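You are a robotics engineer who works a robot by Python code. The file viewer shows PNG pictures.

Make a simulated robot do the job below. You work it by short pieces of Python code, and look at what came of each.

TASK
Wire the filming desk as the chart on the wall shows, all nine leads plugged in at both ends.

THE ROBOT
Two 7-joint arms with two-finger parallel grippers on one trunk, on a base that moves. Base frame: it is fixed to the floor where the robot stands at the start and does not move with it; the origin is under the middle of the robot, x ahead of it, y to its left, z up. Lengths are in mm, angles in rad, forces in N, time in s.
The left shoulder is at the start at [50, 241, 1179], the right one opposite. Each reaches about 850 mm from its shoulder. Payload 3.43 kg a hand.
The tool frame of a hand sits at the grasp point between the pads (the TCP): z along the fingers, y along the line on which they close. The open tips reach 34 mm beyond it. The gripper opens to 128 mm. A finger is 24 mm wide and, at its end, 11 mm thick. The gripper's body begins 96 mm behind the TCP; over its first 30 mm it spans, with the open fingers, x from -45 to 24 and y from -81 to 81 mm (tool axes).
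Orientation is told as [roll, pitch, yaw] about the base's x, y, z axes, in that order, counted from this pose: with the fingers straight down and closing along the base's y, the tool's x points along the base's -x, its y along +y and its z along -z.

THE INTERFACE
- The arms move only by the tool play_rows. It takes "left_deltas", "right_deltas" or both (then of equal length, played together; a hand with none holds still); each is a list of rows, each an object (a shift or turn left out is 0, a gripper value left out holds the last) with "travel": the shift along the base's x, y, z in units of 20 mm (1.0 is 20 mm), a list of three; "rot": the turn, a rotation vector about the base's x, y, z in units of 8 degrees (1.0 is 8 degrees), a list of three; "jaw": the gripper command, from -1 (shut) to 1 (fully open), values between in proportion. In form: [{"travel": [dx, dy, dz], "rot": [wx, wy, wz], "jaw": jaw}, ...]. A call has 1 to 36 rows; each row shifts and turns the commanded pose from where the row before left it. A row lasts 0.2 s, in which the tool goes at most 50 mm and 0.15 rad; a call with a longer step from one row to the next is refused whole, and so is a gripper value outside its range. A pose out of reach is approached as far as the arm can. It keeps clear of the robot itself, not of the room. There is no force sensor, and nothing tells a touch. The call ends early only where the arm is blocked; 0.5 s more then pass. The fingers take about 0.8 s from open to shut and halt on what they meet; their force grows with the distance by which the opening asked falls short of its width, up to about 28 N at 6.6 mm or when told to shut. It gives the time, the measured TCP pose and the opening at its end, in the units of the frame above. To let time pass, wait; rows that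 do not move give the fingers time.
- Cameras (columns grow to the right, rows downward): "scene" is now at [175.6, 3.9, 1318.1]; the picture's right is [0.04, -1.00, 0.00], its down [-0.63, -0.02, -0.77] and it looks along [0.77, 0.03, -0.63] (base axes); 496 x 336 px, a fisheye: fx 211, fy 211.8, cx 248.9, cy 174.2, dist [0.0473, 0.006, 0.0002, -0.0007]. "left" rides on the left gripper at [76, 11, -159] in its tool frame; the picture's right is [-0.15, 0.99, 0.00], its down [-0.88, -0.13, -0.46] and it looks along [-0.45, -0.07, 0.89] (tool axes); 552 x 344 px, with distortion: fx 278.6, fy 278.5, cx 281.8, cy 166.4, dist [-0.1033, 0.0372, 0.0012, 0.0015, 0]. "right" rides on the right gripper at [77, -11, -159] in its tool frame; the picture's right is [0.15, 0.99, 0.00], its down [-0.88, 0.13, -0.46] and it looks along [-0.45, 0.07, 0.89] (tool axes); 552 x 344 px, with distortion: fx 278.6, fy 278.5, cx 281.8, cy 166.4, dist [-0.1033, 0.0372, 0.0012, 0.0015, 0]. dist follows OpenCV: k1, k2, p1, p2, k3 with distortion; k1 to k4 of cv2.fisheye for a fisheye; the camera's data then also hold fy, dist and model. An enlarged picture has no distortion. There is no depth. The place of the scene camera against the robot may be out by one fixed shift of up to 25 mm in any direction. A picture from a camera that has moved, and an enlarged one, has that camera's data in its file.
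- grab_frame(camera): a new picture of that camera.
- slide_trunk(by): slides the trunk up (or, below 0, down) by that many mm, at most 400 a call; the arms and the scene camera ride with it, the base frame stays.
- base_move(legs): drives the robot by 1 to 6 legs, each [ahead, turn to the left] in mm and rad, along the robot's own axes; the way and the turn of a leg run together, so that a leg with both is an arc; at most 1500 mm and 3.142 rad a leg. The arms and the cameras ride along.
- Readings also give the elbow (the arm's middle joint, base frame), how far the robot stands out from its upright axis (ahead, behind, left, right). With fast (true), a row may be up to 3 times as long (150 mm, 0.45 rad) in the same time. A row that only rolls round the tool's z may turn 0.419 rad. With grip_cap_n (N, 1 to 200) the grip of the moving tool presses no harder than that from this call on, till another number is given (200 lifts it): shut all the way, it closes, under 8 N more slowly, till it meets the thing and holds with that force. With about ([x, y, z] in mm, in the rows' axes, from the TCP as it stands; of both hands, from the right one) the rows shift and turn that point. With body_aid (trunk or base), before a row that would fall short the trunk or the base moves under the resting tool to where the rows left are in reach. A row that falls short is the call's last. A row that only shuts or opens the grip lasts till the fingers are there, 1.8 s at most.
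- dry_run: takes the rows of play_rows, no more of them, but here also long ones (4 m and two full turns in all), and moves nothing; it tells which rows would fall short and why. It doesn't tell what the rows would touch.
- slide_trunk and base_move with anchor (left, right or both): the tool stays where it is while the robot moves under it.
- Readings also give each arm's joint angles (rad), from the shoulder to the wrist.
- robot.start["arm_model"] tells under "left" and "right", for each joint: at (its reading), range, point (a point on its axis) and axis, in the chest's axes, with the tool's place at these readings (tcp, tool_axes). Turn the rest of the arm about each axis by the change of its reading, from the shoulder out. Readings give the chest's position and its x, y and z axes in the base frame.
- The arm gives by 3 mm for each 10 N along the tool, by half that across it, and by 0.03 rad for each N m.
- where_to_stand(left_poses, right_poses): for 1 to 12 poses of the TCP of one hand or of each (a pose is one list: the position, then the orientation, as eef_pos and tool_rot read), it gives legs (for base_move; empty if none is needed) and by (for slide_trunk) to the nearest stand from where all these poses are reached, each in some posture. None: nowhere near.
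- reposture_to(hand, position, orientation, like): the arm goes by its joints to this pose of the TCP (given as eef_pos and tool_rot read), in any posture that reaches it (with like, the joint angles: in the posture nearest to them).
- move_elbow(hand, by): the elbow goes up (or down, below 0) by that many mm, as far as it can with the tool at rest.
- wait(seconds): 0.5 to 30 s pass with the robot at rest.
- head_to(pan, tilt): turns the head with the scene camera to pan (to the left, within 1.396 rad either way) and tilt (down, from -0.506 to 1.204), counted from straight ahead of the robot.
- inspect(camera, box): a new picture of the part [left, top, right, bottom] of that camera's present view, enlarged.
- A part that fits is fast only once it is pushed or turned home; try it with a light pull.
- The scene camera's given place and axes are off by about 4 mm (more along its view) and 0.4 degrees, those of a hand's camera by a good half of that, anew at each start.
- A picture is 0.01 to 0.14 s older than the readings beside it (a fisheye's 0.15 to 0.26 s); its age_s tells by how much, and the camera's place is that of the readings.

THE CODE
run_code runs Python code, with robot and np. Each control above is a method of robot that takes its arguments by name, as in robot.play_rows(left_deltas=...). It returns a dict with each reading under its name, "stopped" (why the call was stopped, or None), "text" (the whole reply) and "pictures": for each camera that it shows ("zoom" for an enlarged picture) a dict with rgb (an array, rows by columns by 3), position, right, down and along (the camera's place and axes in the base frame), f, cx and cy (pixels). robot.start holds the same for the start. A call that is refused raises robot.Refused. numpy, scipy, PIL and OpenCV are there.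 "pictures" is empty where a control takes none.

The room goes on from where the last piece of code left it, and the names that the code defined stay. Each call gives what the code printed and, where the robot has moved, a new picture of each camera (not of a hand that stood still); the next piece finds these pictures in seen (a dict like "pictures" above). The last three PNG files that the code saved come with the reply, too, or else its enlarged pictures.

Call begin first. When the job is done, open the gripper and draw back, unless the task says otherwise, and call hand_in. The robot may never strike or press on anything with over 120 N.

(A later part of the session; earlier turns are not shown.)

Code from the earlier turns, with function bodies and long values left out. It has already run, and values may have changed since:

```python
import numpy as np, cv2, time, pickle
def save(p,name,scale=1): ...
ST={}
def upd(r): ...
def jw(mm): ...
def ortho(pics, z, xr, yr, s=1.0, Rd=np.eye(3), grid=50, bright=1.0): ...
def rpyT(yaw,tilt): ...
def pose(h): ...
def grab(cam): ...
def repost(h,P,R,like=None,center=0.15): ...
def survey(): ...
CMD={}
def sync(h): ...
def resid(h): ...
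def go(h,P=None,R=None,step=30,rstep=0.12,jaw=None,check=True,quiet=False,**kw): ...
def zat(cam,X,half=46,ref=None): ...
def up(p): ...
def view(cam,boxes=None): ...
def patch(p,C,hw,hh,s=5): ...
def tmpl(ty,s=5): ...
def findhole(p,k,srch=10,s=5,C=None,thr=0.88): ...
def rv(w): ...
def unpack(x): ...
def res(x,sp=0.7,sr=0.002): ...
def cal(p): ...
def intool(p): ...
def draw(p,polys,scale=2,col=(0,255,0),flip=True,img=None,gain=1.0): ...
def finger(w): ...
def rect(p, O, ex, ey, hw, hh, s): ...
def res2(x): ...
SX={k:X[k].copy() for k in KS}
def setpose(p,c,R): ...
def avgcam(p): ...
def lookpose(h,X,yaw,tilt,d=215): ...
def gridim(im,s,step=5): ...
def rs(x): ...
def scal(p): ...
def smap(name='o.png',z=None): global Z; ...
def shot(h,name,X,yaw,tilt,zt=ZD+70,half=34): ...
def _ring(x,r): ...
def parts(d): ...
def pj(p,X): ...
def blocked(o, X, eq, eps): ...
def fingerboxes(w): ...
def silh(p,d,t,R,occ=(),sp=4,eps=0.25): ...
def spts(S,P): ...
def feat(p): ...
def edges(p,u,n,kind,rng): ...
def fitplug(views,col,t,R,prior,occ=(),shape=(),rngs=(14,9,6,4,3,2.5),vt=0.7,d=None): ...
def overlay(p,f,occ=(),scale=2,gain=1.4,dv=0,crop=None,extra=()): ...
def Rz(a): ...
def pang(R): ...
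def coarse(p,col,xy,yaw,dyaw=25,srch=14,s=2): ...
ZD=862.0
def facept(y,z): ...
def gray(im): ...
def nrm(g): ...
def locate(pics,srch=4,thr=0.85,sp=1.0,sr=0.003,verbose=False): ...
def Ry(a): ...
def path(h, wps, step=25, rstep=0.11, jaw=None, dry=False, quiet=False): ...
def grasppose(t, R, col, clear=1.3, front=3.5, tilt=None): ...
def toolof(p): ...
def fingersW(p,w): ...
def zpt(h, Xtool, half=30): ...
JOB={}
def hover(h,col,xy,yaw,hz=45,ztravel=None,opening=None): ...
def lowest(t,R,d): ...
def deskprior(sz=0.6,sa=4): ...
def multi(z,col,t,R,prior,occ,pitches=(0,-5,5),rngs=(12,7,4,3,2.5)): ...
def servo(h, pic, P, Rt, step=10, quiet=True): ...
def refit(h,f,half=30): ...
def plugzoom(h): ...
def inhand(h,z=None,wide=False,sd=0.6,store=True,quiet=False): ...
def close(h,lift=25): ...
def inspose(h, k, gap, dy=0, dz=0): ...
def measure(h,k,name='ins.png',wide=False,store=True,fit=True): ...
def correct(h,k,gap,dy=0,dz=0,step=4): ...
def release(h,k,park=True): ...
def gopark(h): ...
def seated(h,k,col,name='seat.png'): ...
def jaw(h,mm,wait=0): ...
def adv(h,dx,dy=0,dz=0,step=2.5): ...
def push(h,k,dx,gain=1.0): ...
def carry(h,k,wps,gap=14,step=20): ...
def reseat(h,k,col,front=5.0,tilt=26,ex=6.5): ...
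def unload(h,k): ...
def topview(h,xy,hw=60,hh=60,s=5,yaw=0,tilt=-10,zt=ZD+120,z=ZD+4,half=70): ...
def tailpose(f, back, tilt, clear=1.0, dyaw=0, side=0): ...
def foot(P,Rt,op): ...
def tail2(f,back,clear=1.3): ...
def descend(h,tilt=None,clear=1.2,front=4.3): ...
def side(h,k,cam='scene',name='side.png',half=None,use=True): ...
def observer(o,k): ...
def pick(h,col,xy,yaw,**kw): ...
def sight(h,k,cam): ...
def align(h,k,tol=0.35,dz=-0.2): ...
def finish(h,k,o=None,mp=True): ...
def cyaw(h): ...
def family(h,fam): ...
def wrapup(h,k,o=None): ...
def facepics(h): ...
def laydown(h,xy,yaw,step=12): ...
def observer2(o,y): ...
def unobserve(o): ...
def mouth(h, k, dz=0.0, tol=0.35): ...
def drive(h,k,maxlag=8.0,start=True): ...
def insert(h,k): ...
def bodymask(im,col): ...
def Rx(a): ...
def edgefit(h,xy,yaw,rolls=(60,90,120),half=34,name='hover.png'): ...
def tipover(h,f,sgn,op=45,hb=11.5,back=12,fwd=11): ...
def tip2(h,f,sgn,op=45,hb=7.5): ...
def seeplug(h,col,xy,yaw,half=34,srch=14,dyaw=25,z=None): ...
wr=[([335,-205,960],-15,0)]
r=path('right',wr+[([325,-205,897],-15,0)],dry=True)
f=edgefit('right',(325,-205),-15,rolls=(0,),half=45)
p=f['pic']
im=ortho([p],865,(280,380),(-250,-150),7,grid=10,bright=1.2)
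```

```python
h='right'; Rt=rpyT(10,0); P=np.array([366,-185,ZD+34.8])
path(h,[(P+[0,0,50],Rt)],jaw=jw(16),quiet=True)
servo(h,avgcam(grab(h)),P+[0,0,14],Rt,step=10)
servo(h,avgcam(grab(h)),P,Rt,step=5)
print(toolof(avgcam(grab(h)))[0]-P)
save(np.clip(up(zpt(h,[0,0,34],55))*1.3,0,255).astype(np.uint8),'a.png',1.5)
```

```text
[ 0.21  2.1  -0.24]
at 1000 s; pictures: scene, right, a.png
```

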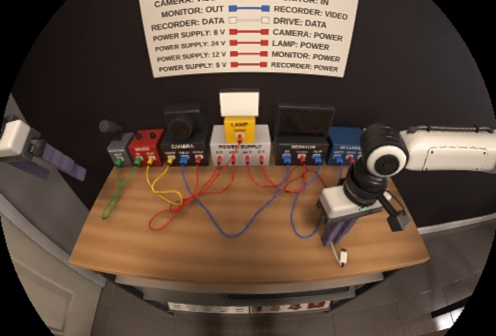

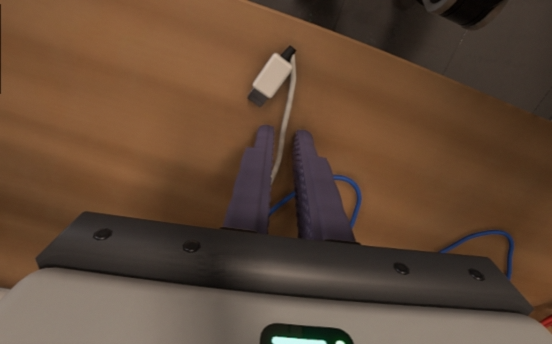

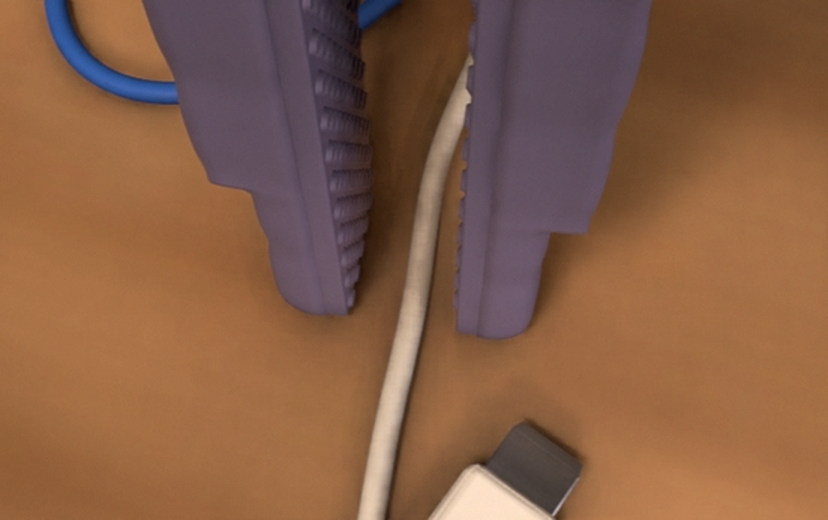

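```python
p0,Ra=CMD[h]; path(h,[(p0+[0,-1.8,0],Ra)],step=3,quiet=True)
jaw(h,0,0.5); print(ST['right_gripper_width'])
path(h,[([385,-200,ZD+34+20],5,0),([430,-245,ZD+34+40],0,0)],step=6,rstep=0.05)
save(np.clip(up(avgcam(grab(h)))*1.3,0,255).astype(np.uint8),'a.png',2); smap()
```

```text
3.2
right cmd [ 430. -245.  936.] [ 0. -0.  0.] res [ 0.92 -1.82 -1.4   0.17  0.06  0.3 ] w 3.2 q [ 1.82  0.92 -1.92  1.92  1.67 -1.38  0.95]
at 1006 s; pictures: scene, right, a.png, o.png
```

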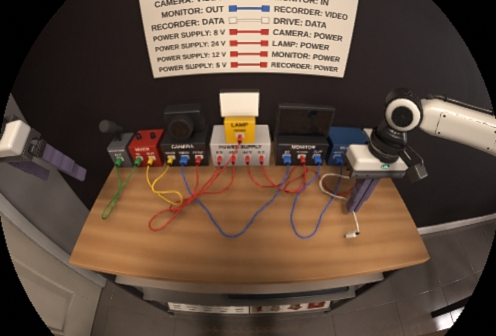

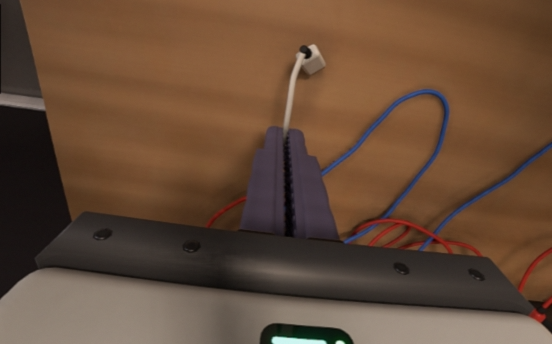

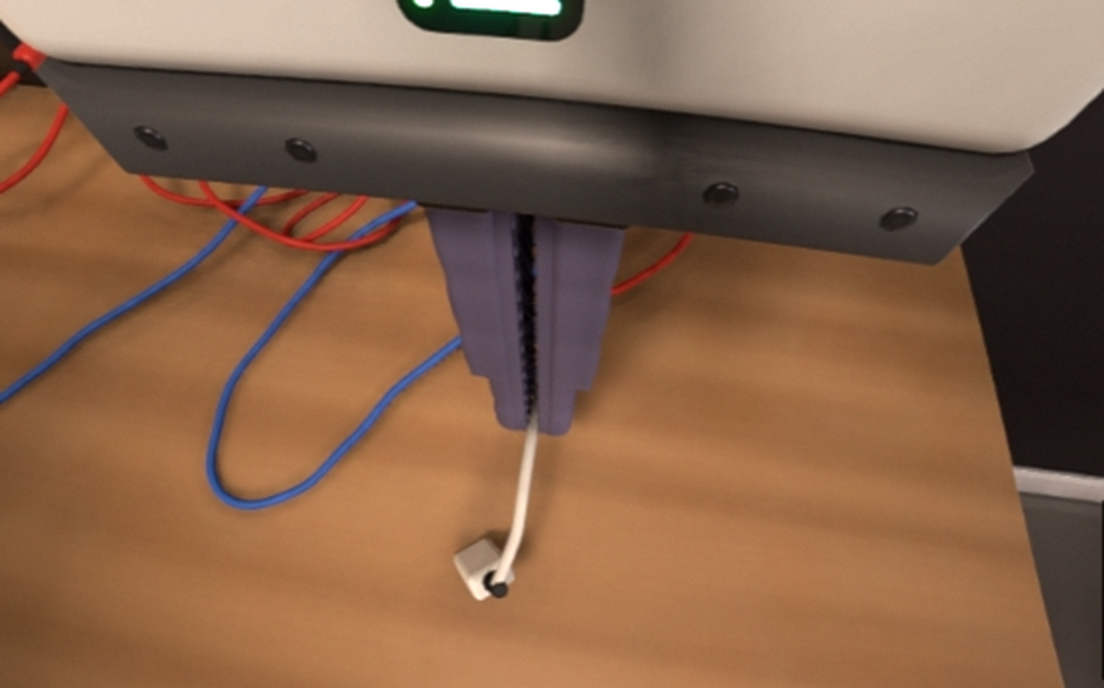

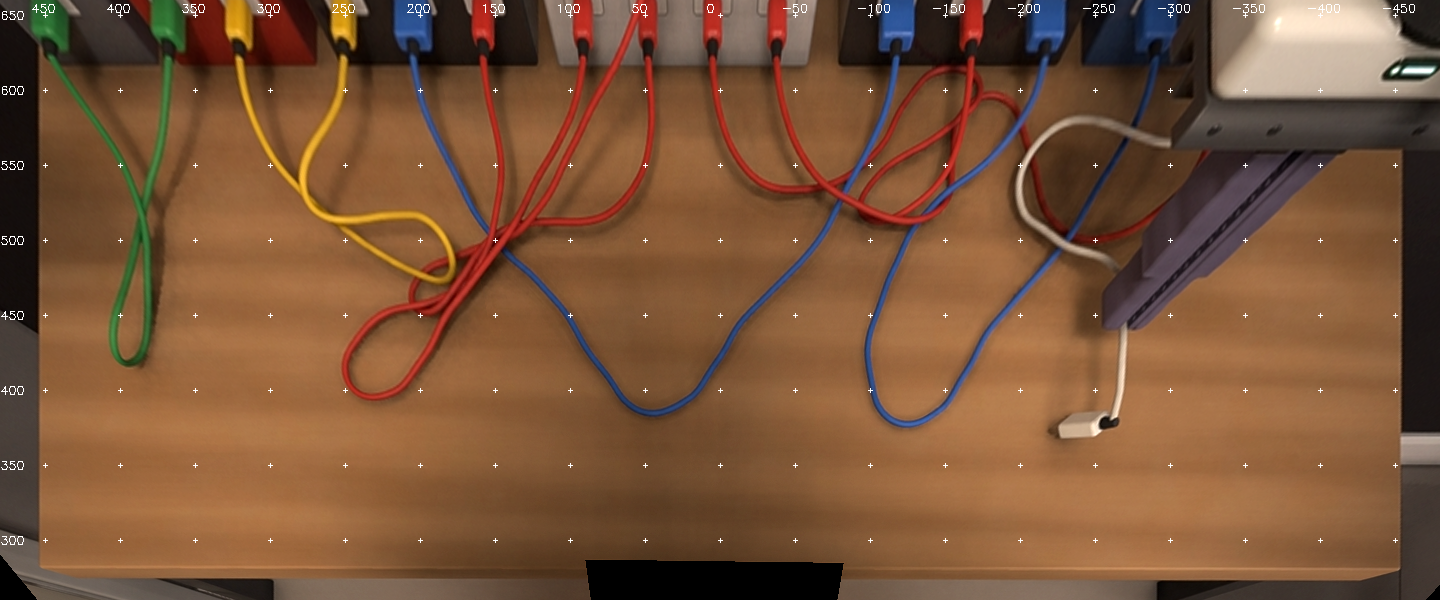

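```python
ref=avgcam(grab(h)); z1=avgcam(zat(h,np.array([368,-235,880.]),30,ref))
sref=scal(grab('scene')); z2=scal(zat('scene',np.array([368,-235,880.]),14,sref))
save(np.hstack([cv2.resize(np.clip(up(z1)*1.4,0,255).astype(np.uint8),(790,497)),cv2.resize(np.clip(z2['rgb']*1.3,0,255).astype(np.uint8),(int(497*z2['rgb'].shape[1]/z2['rgb'].shape[0]),497))]),'a.png',1)
print(z1['rgb'].shape,z2['rgb'].shape)
```

```text
(347, 552, 3) (496, 496, 3)
at 1006 s; pictures: a.png
```

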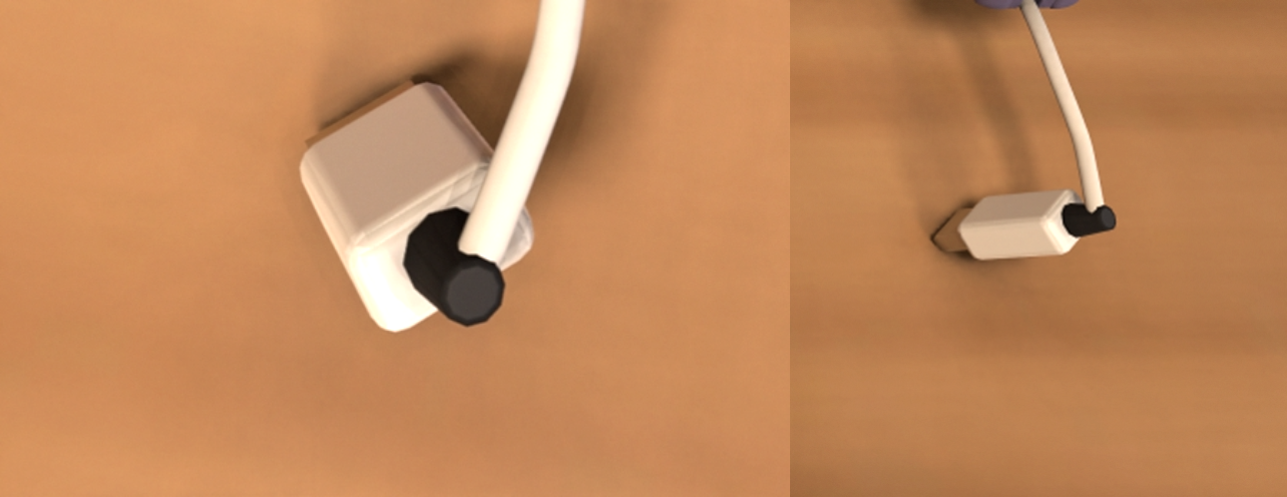

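```python
wr=[([432,-255,ZD+34+62],5,0),([425,-300,ZD+34+62],45,0),([415,-321,ZD+34+62],90,0)]
r=path(h,wr+[([385,-258,ZD+36],100,0)],dry=True); print(r)
if 'every row' in r:
    path(h,wr,step=6,rstep=0.05); upd(robot.wait(seconds=2))
    ref=avgcam(grab(h)); z1=avgcam(zat(h,np.array([412,-382,890.]),45,ref))
    sref=scal(grab('scene')); z2=scal(zat('scene',np.array([412,-382,890.]),45,sref))
    save(np.hstack([cv2.resize(np.clip(up(z1)*1.4,0,255).astype(np.uint8),(790,497)),cv2.resize(np.clip(z2['rgb']*1.3,0,255).astype(np.uint8),(int(497*z2['rgb'].shape[1]/z2['rgb'].shape[0]),497))]),'a.png',1); smap()
```

```text
every row is in reach
right cmd [ 415. -321.  958.] [90. -0.  0.] res [ 2.39 -2.36 -3.4   0.06 -0.   -0.09] w 3.2 q [ 1.87  1.15 -1.89  1.94  1.67 -1.48 -0.81]
at 1015 s; pictures: scene, right, a.png, o.png
```

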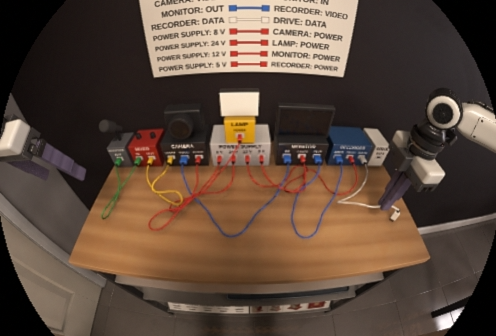

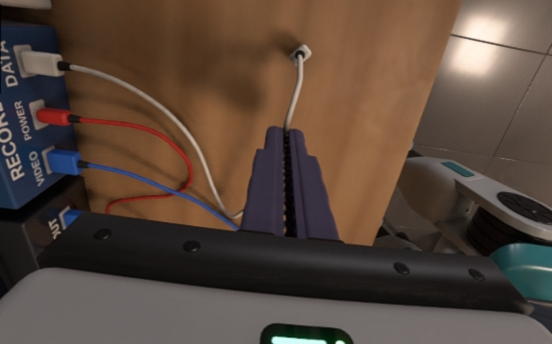

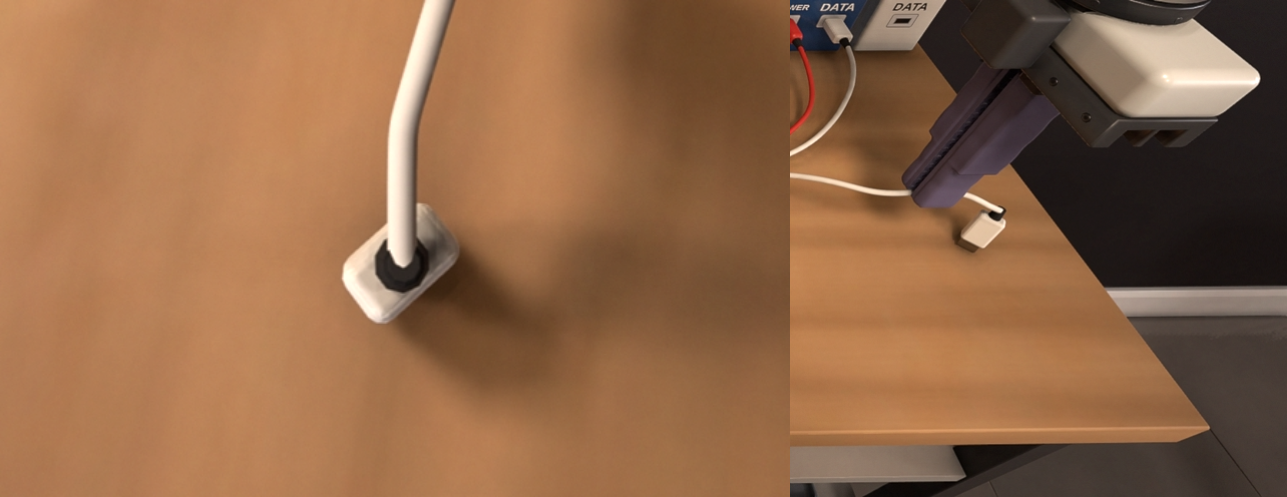

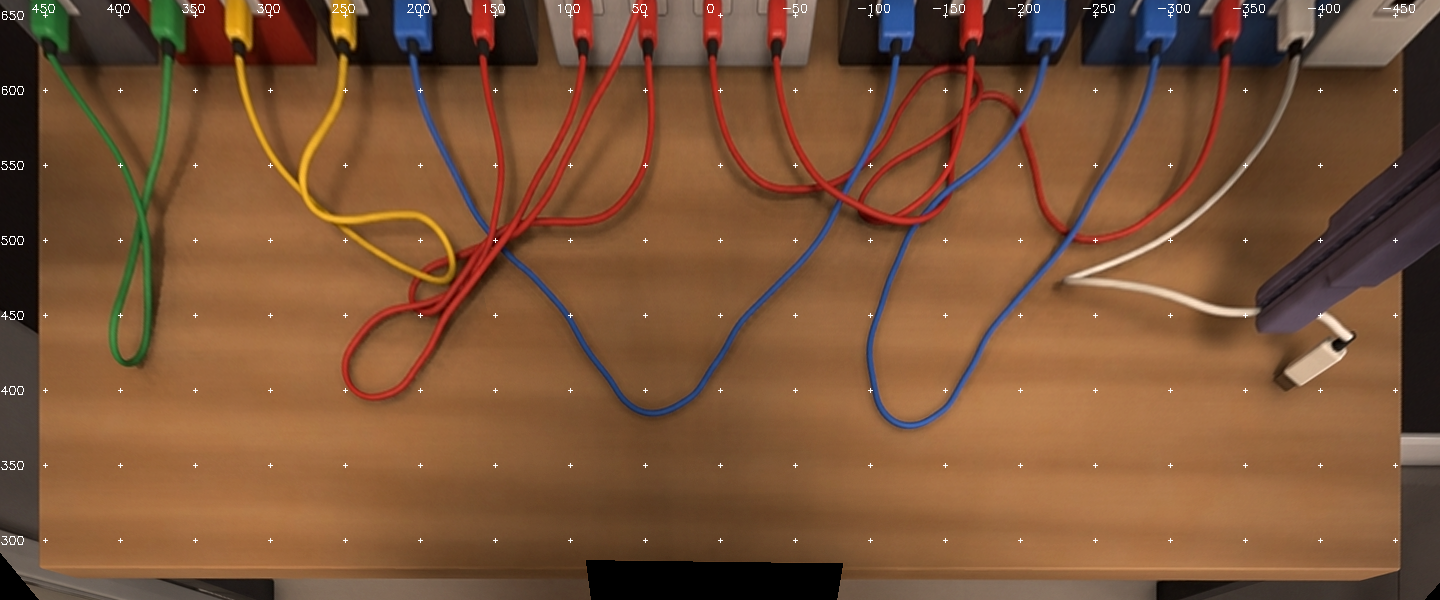

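```python
u=np.array([np.cos(np.radians(138)),np.sin(np.radians(138)),0]); P=np.array([448,-321,960.])
path(h,[(P,90,0)],step=5,quiet=True); upd(robot.wait(seconds=1.5))
path(h,[(P+u*10-[0,0,12],90,0),(P+u*35-[0,0,28],92,0),(P+u*55-[0,0,48],95,0),(P+u*62-[0,0,59],95,0)],step=4,rstep=0.05)
save(np.clip(up(avgcam(grab(h)))*1.3,0,255).astype(np.uint8),'a.png',2); smap()
```

```text
right cmd [ 401.93 -279.51  901.  ] [95. -0.  0.] res [ 1.77 -3.1  -1.4   0.13 -0.16  0.29] w 3.2 q [ 1.74  1.06 -1.93  2.01  1.56 -1.35 -0.74]
at 1024 s; pictures: scene, right, a.png, o.png
```

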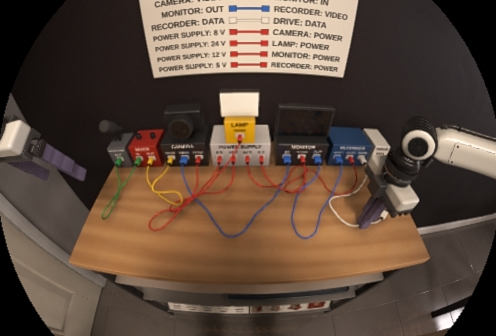

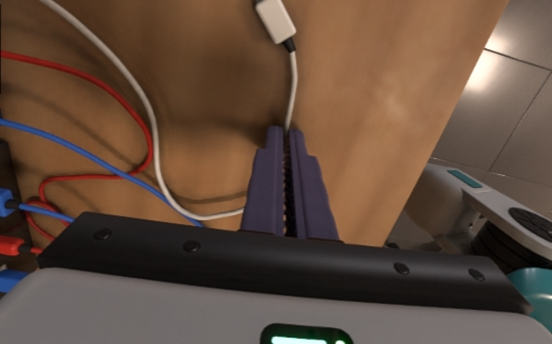

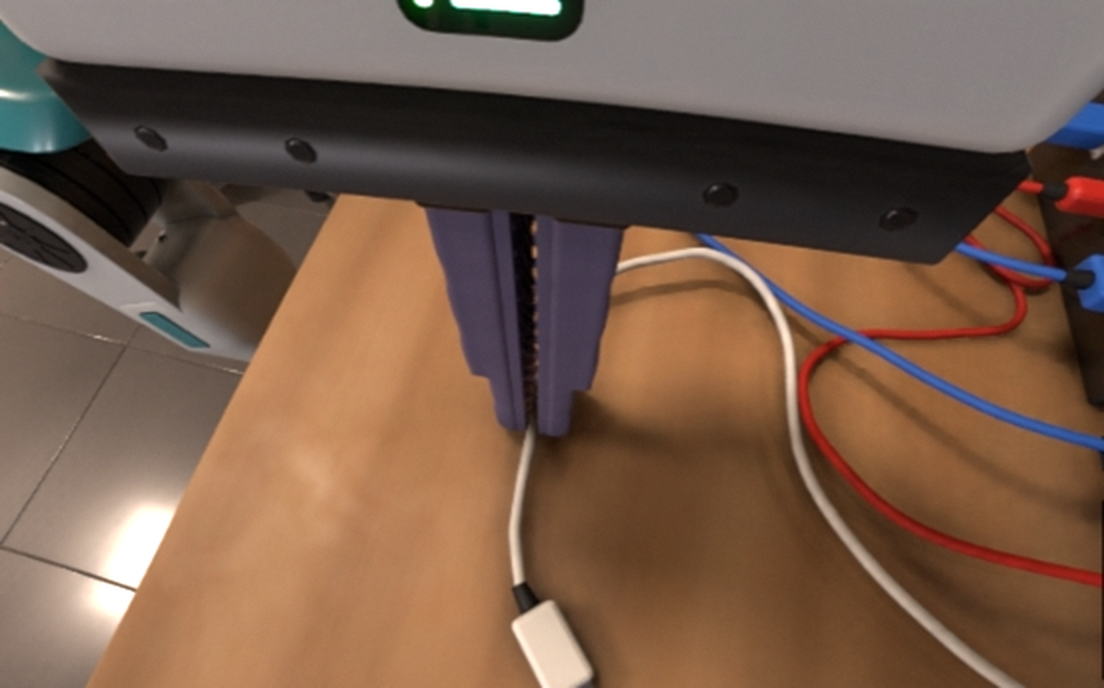

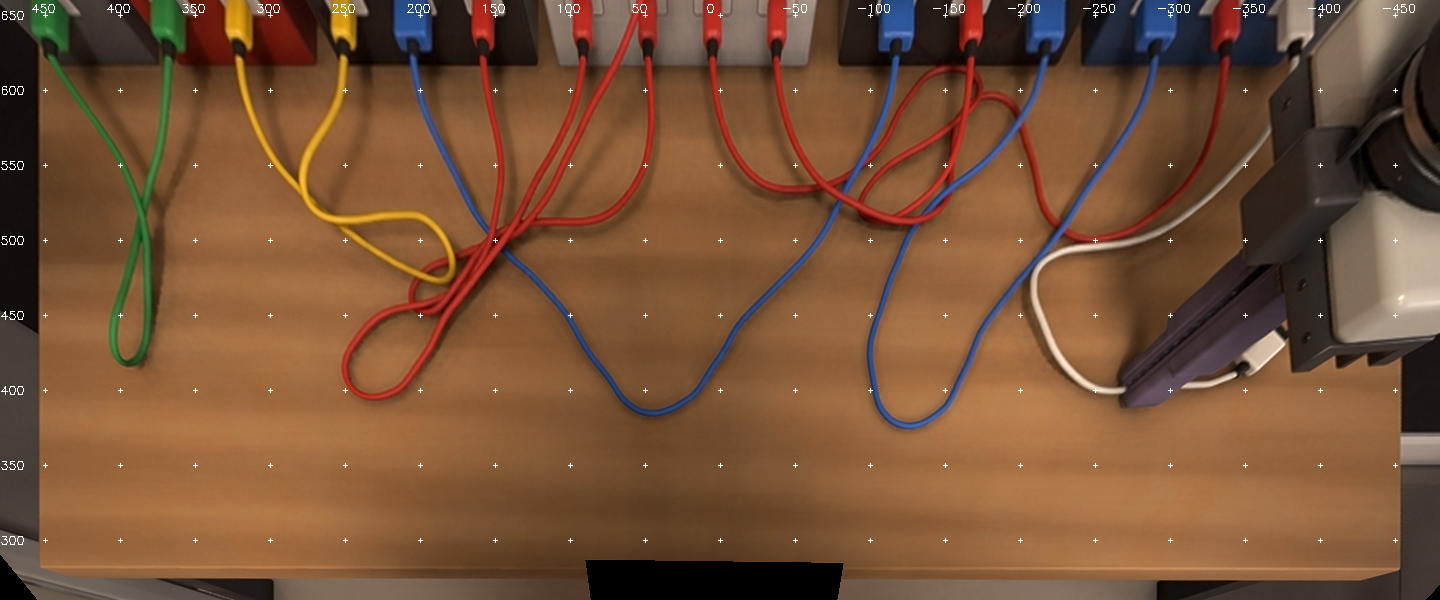

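```python
p0,Ra=CMD[h]; path(h,[(p0-[0,0,2],Ra)],step=3,quiet=True)
jaw(h,16,0.8)
p0,Ra=CMD[h]; path(h,[(p0+[0,0,30],Ra)],step=6,quiet=True)
path(h,[(p0+[0,0,80],95,0),([400,-340,1010],20,12),([405,-345,1000],-50,22)],step=30,rstep=0.14)
smap(); save(np.clip(up(avgcam(grab(h)))*1.3,0,255).astype(np.uint8),'a.png',2)
```

```text
right cmd [ 405. -345. 1000.] [-50.  22.  -0.] res [-0.36 -0.89 -0.7  -0.19 -0.23 -0.1 ] w 16.3 q [ 1.96  1.19 -1.87  2.23  1.36 -1.66  1.88]
at 1032 s; pictures: scene, right, o.png, a.png
```

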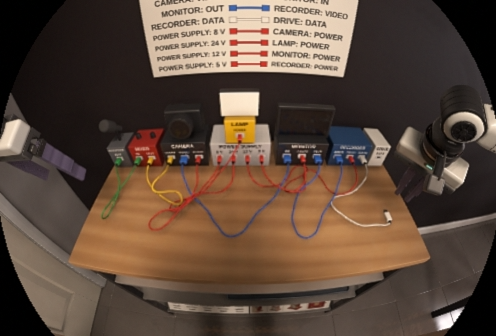

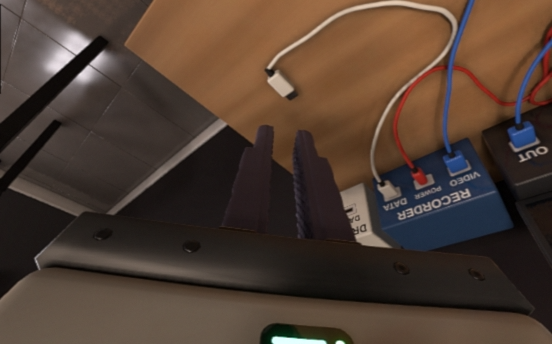

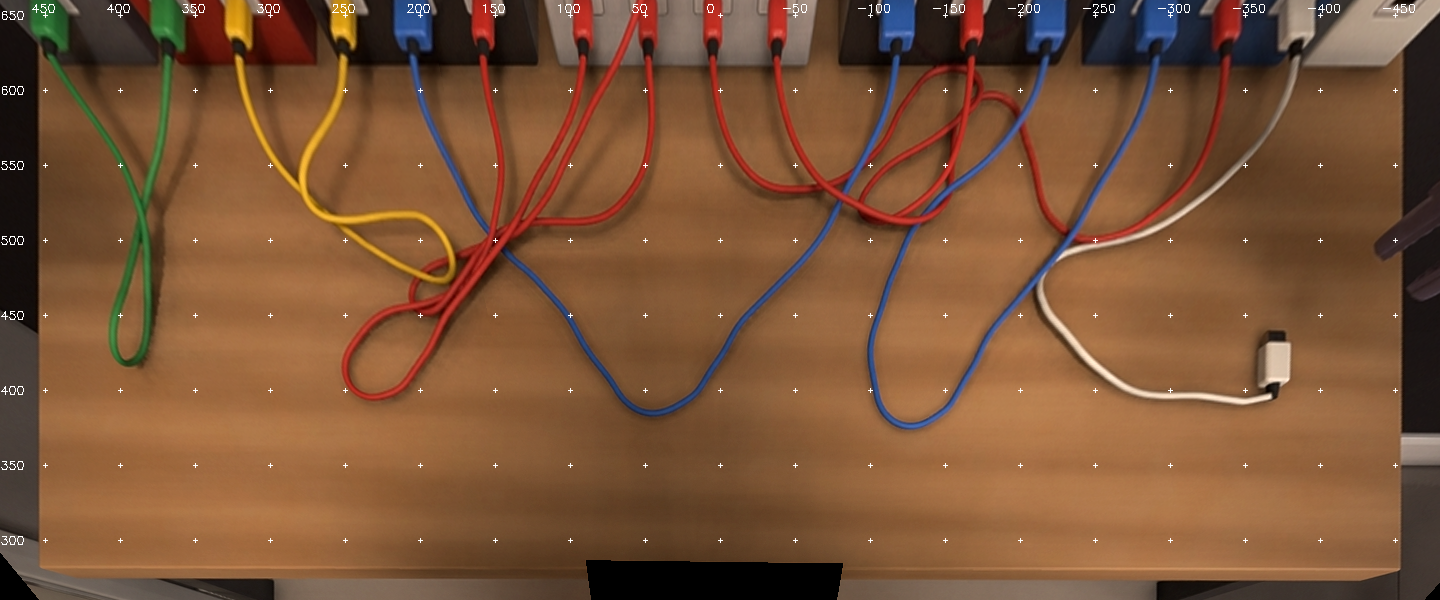

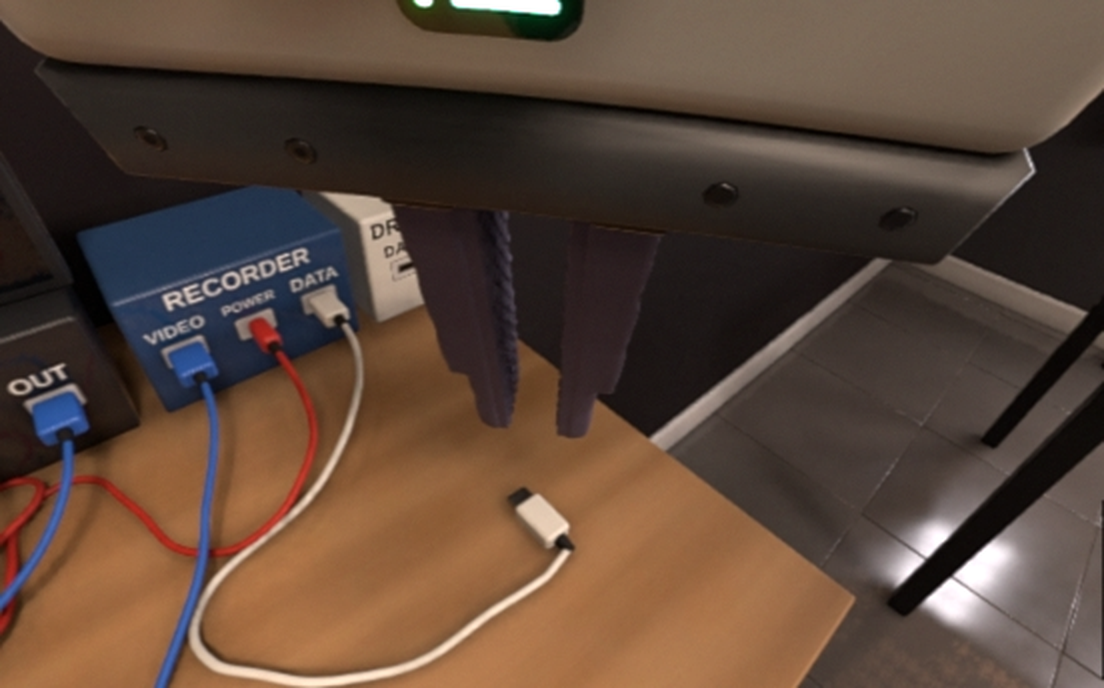

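```python
hover('right','white',(418,-370),-5)
print(JOB['right']['f']['inl'])
if JOB['right']['f']['inl']>0.7: descend('right')
```

```text
right cmd [ 404.19 -368.79  944.32] [-5. 22. -0.] res [-0.6  -3.13 -0.02 -0.17 -0.1  -0.04] w 28.2 q [ 1.82  1.52 -1.89  2.27  1.24 -1.25  0.88]
plug white score 0.72 [ 431.81 -372.8   867.69] [-1.17 -0.04  0.48] inl 0.91 med 0.17
0.912568306010929
plug white score 0.42 [ 431.72 -372.64  867.58] [-1.33 -0.03 -0.72] inl 0.89 med 0.25
plug white score 0.18 [ 431.47 -372.06  866.97] [-1.17 -0.17 -0.17] inl 0.89 med 0.19
plug white score 0.19 [ 431.86 -372.71  867.52] [-1.22  0.   -0.19] inl 0.9 med 0.19
grasp error along,side,up [-0.5  -0.14 -0.08] corner over plug bottom 0.41 res [ 0.31 -2.93 -0.85  0.25 -0.13  0.07]
in tool [-14.75  -0.2   39.8 ] [-0.34 -0.11 -0.51]
at 1037 s; pictures: scene, right, hover.png, low.png
```

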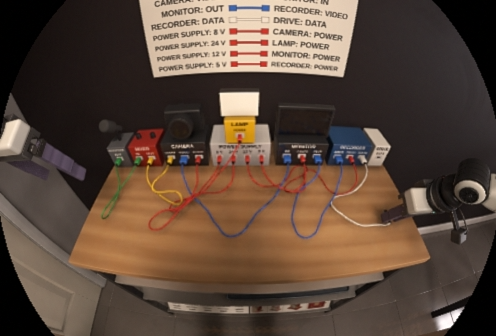

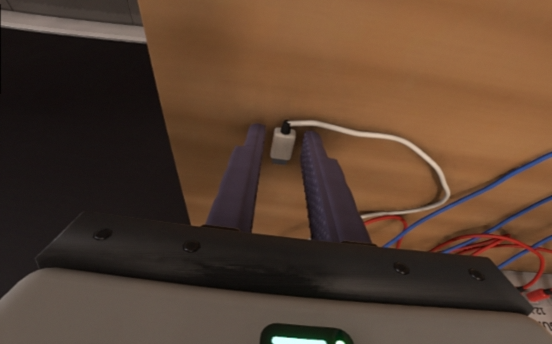

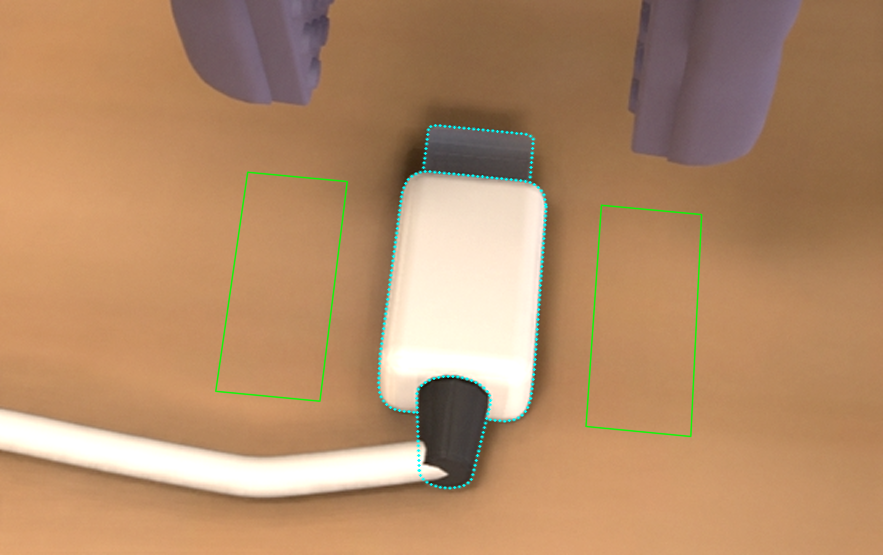

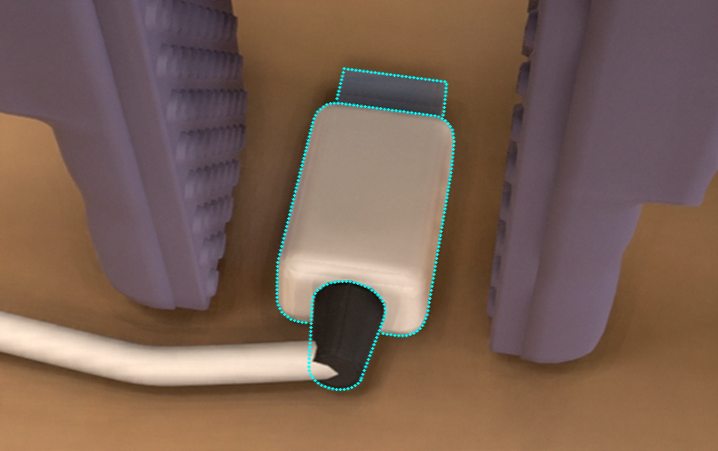

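```python
p0,Ra=CMD[h]; path(h,[(p0+[0,0,0.3],Ra)],step=3,quiet=True)
close('right')
carry('right','drv',[([440,-410,950],0,22),([520,-421,950],0,22)],step=12)
r=path('left',[([420,-70,1050],-30,40),([440,-170,1000],-55,50)],dry=True); print(r)
if 'every row' in r:
    observer2('left',-170)
    correct('right','drv',7); measure('right','drv'); side('right','drv',cam='left')
```

```text
in hand [-15.01  -0.37  40.11] [-0.41 -0.1   0.11] slip [ 0.35 -0.24 -0.19] inl 0.8 med 0.38 w 14.7
right cmd [ 571.04 -421.29  932.11] [ 0.54 22.1  -0.12] res [ 0.05 -2.97 -0.51  0.22 -0.3  -0.33] w 14.7 q [ 1.69  1.12 -1.83  1.51  1.48 -1.06  0.41]
drv: tip [-13.17  -2.27  -2.12] ang [0.05 0.6  0.24] body [-22.17  -2.28  -2.22] | hand [-15.23  -0.23  40.52] p0.2 inl 0.62 med 0.30 | loc 13 0.01 | lag [ 0.33 -2.46 -2.06]
every row is in reach
drv: tip [-7.72 -0.06  0.33] ang [ 0.12 -0.02 -0.21] body [-16.72  -0.08   0.33] | hand [-15.2   -0.23  40.43] p0.2 inl 0.64 med 0.27 | loc 13 0.02 | lag [-0.32 -2.47 -1.79]
side view: loc 25 0.04 moves it by [ 0.3   0.03 -0.28] ang [ 0.3  -0.21 -0.25] inl 0.63 med 0.28 n 42
at 1049 s; pictures: scene, right, left, held.png, ins.png, side.png
```

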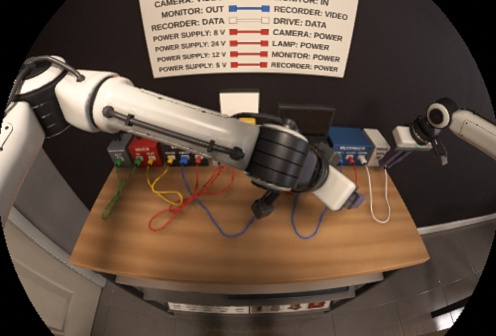

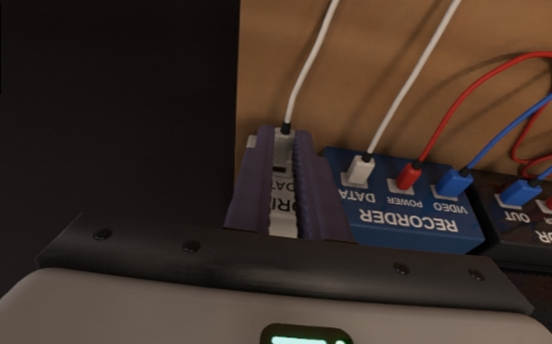

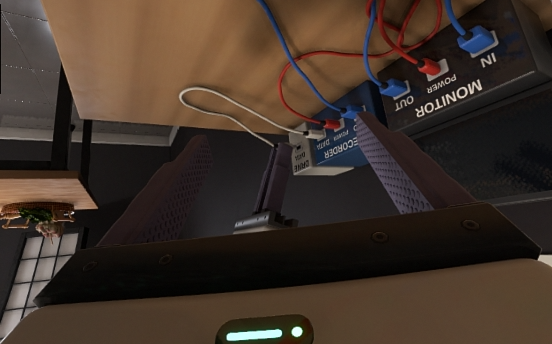

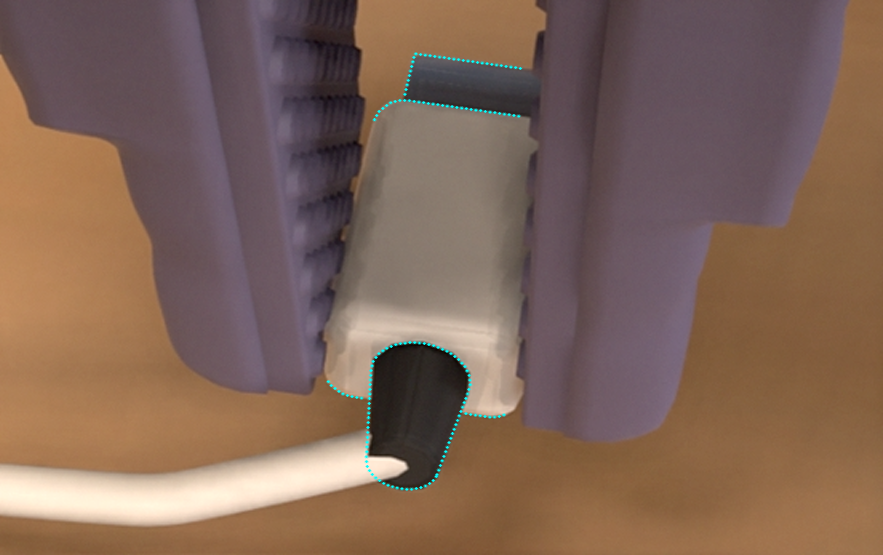

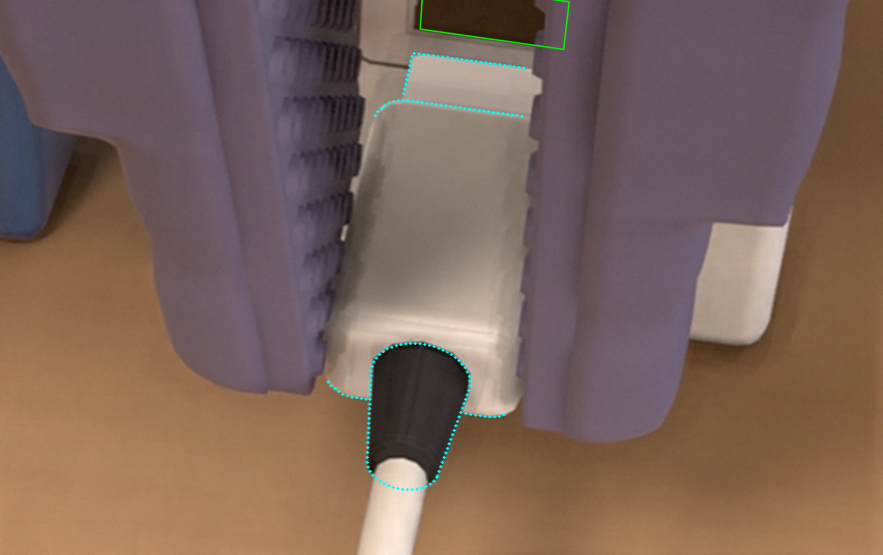

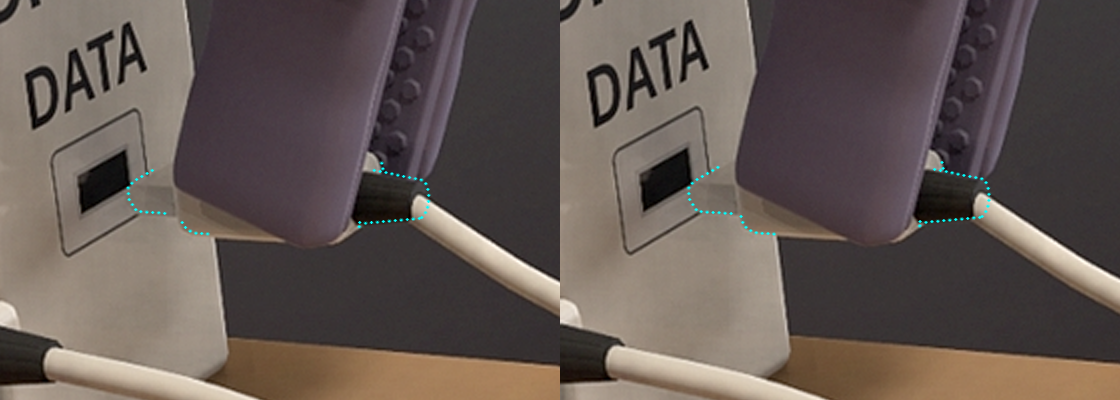

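```python
measure('right','drv'); align('right','drv',dz=0)
side('right','drv',cam='left'); measure('right','drv')
z=avgcam(zat('left',SX['drv']-[10,0,0],20,avgcam(grab('left')))); im=up(z).astype(float); im=np.clip((im-60)*2.0,0,255).astype(np.uint8); save(im,'a.png',2)
```

```text
drv: tip [-7.47 -0.04  0.1 ] ang [ 0.12  0.09 -0.2 ] body [-16.47  -0.06   0.09] | hand [-15.34  -0.21  40.75] p0.3 inl 0.66 med 0.27 | loc 13 0.02 | lag [-0.32 -2.47 -1.79]
drv: tip [-2.29  0.22  0.29] ang [ 0.19  0.28 -0.19] body [-11.29   0.19   0.24] | hand [-15.39  -0.18  40.68] p0.6 inl 0.73 med 0.22 | loc 12 0.01 | lag [-0.45 -2.23 -1.66]
side view: loc 24 0.06 moves it by [ 0.06  0.   -0.09] ang [ 0.49 -0.19 -0.27] inl 0.62 med 0.28 n 40
drv: tip [-2.28  0.22  0.29] ang [ 0.19  0.29 -0.21] body [-11.28   0.19   0.24] | hand [-15.4   -0.18  40.68] p0.6 inl 0.73 med 0.23 | loc 12 0.01 | lag [-0.45 -2.23 -1.65]
at 1049 s; pictures: scene, right, side.png, ins.png, a.png
```

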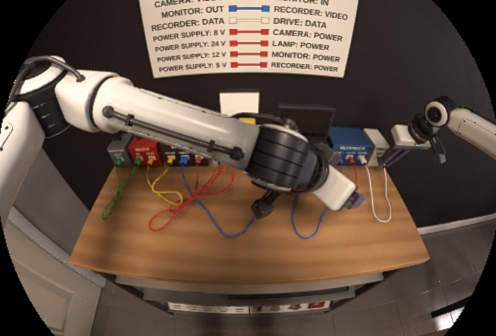

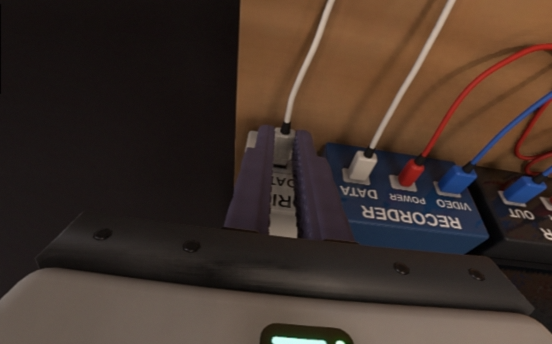

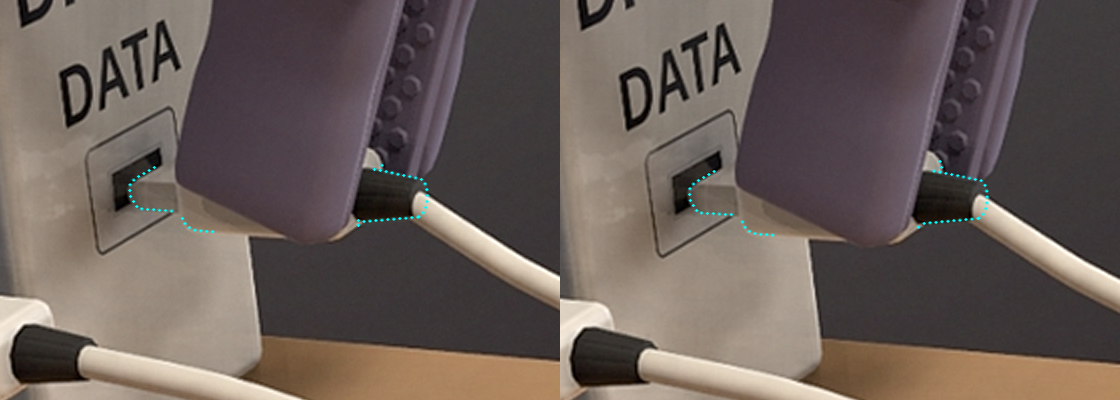

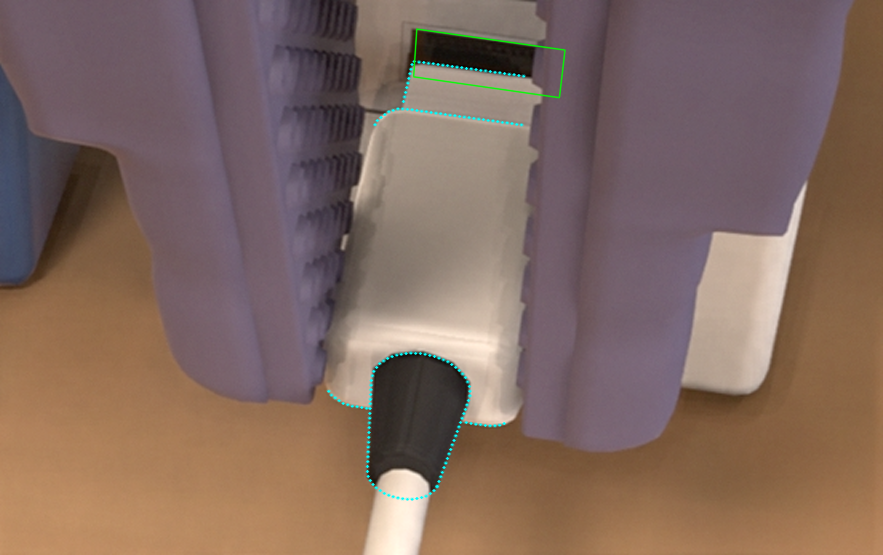

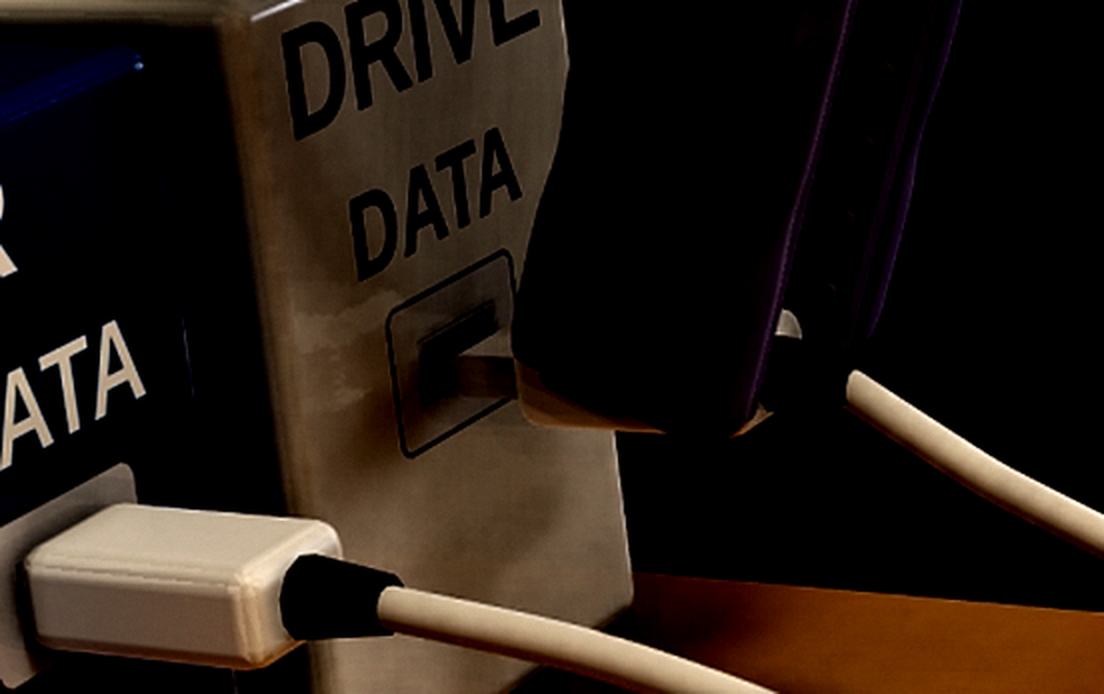

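```python
finish('right','drv','left')
```

```text
drv: tip [-1.93 -0.06  0.15] ang [ 0.2  -0.08  0.28] body [-10.93  -0.1    0.16] | hand [-15.38  -0.15  40.69] p0.6 inl 0.73 med 0.25 | loc 12 0.01 | lag [-0.13 -2.57 -1.45]
drv: tip [-1.24  0.01 -0.  ] ang [ 0.23 -0.09  0.37] body [-10.24  -0.02   0.01] | hand [-15.39  -0.14  40.68] p0.6 inl 0.76 med 0.27 | loc 12 0.01 | lag [-0.65 -2.62 -1.47]
drv: tip [-0.99  0.13 -0.02] ang [ 0.25 -0.06  0.38] body [-9.99  0.09 -0.01] | hand [-15.4   -0.14  40.67] p0.6 inl 0.80 med 0.30 | loc 12 0.01 | lag [-0.95 -2.49 -1.5 ]
drv: tip [1.71 0.03 0.73] ang [ 0.33 -0.08  0.54] body [-7.29 -0.02  0.74] | hand [-15.44  -0.1   40.59] p0.9 inl 0.80 med 0.24 | loc 12 0.01 | lag [-2.4  -2.64 -0.71]
drv: tip [3.29 0.32 0.62] ang [ 0.33 -0.37  0.54] body [-5.71  0.27  0.68] | hand [-15.44  -0.11  40.58] p0.9 inl 0.81 med 0.27 | loc 12 0.01 | lag [-4.04 -2.53 -0.5 ]
drv: tip [6.77 0.19 1.02] ang [-0.38  0.91 -0.24] body [-2.23  0.25  0.88] | hand [-15.67  -0.23  40.28] p1.8 inl 0.69 med 0.44 | loc 12 0.01 | lag [-4.18 -2.06 -0.66]
drv: tip [8.65 0.34 0.55] ang [-0.08 -0.22 -0.19] body [-0.35  0.35  0.59] | hand [-15.43  -0.06  40.62] p0.8 inl 0.71 med 0.29 | loc 12 0.01 | lag [-5.27 -1.99 -0.4 ]
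drv: tip [8.35 0.2  0.84] ang [ 0.27 -0.22  0.22] body [-0.65  0.15  0.88] | hand [-15.43  -0.07  40.61] p0.8 inl 0.73 med 0.29 | loc 12 0.02 | lag [-7.24 -2.47  0.01]
drv: tip [8.7  0.32 0.64] ang [ 0.4  -0.05  0.12] body [-0.3   0.26  0.65] | hand [-15.44  -0.06  40.61] p0.8 inl 0.72 med 0.26 | loc 12 0.01 | lag [ 0.31 -2.39 -1.82]
light pull: holds
SEATED drv white body front vs socket [0.13 0.26 0.19] [ 0.22 -0.01 -0.26] inl 0.64
at 1066 s; pictures: scene, right, left, seat.png, a.png, o.png
```

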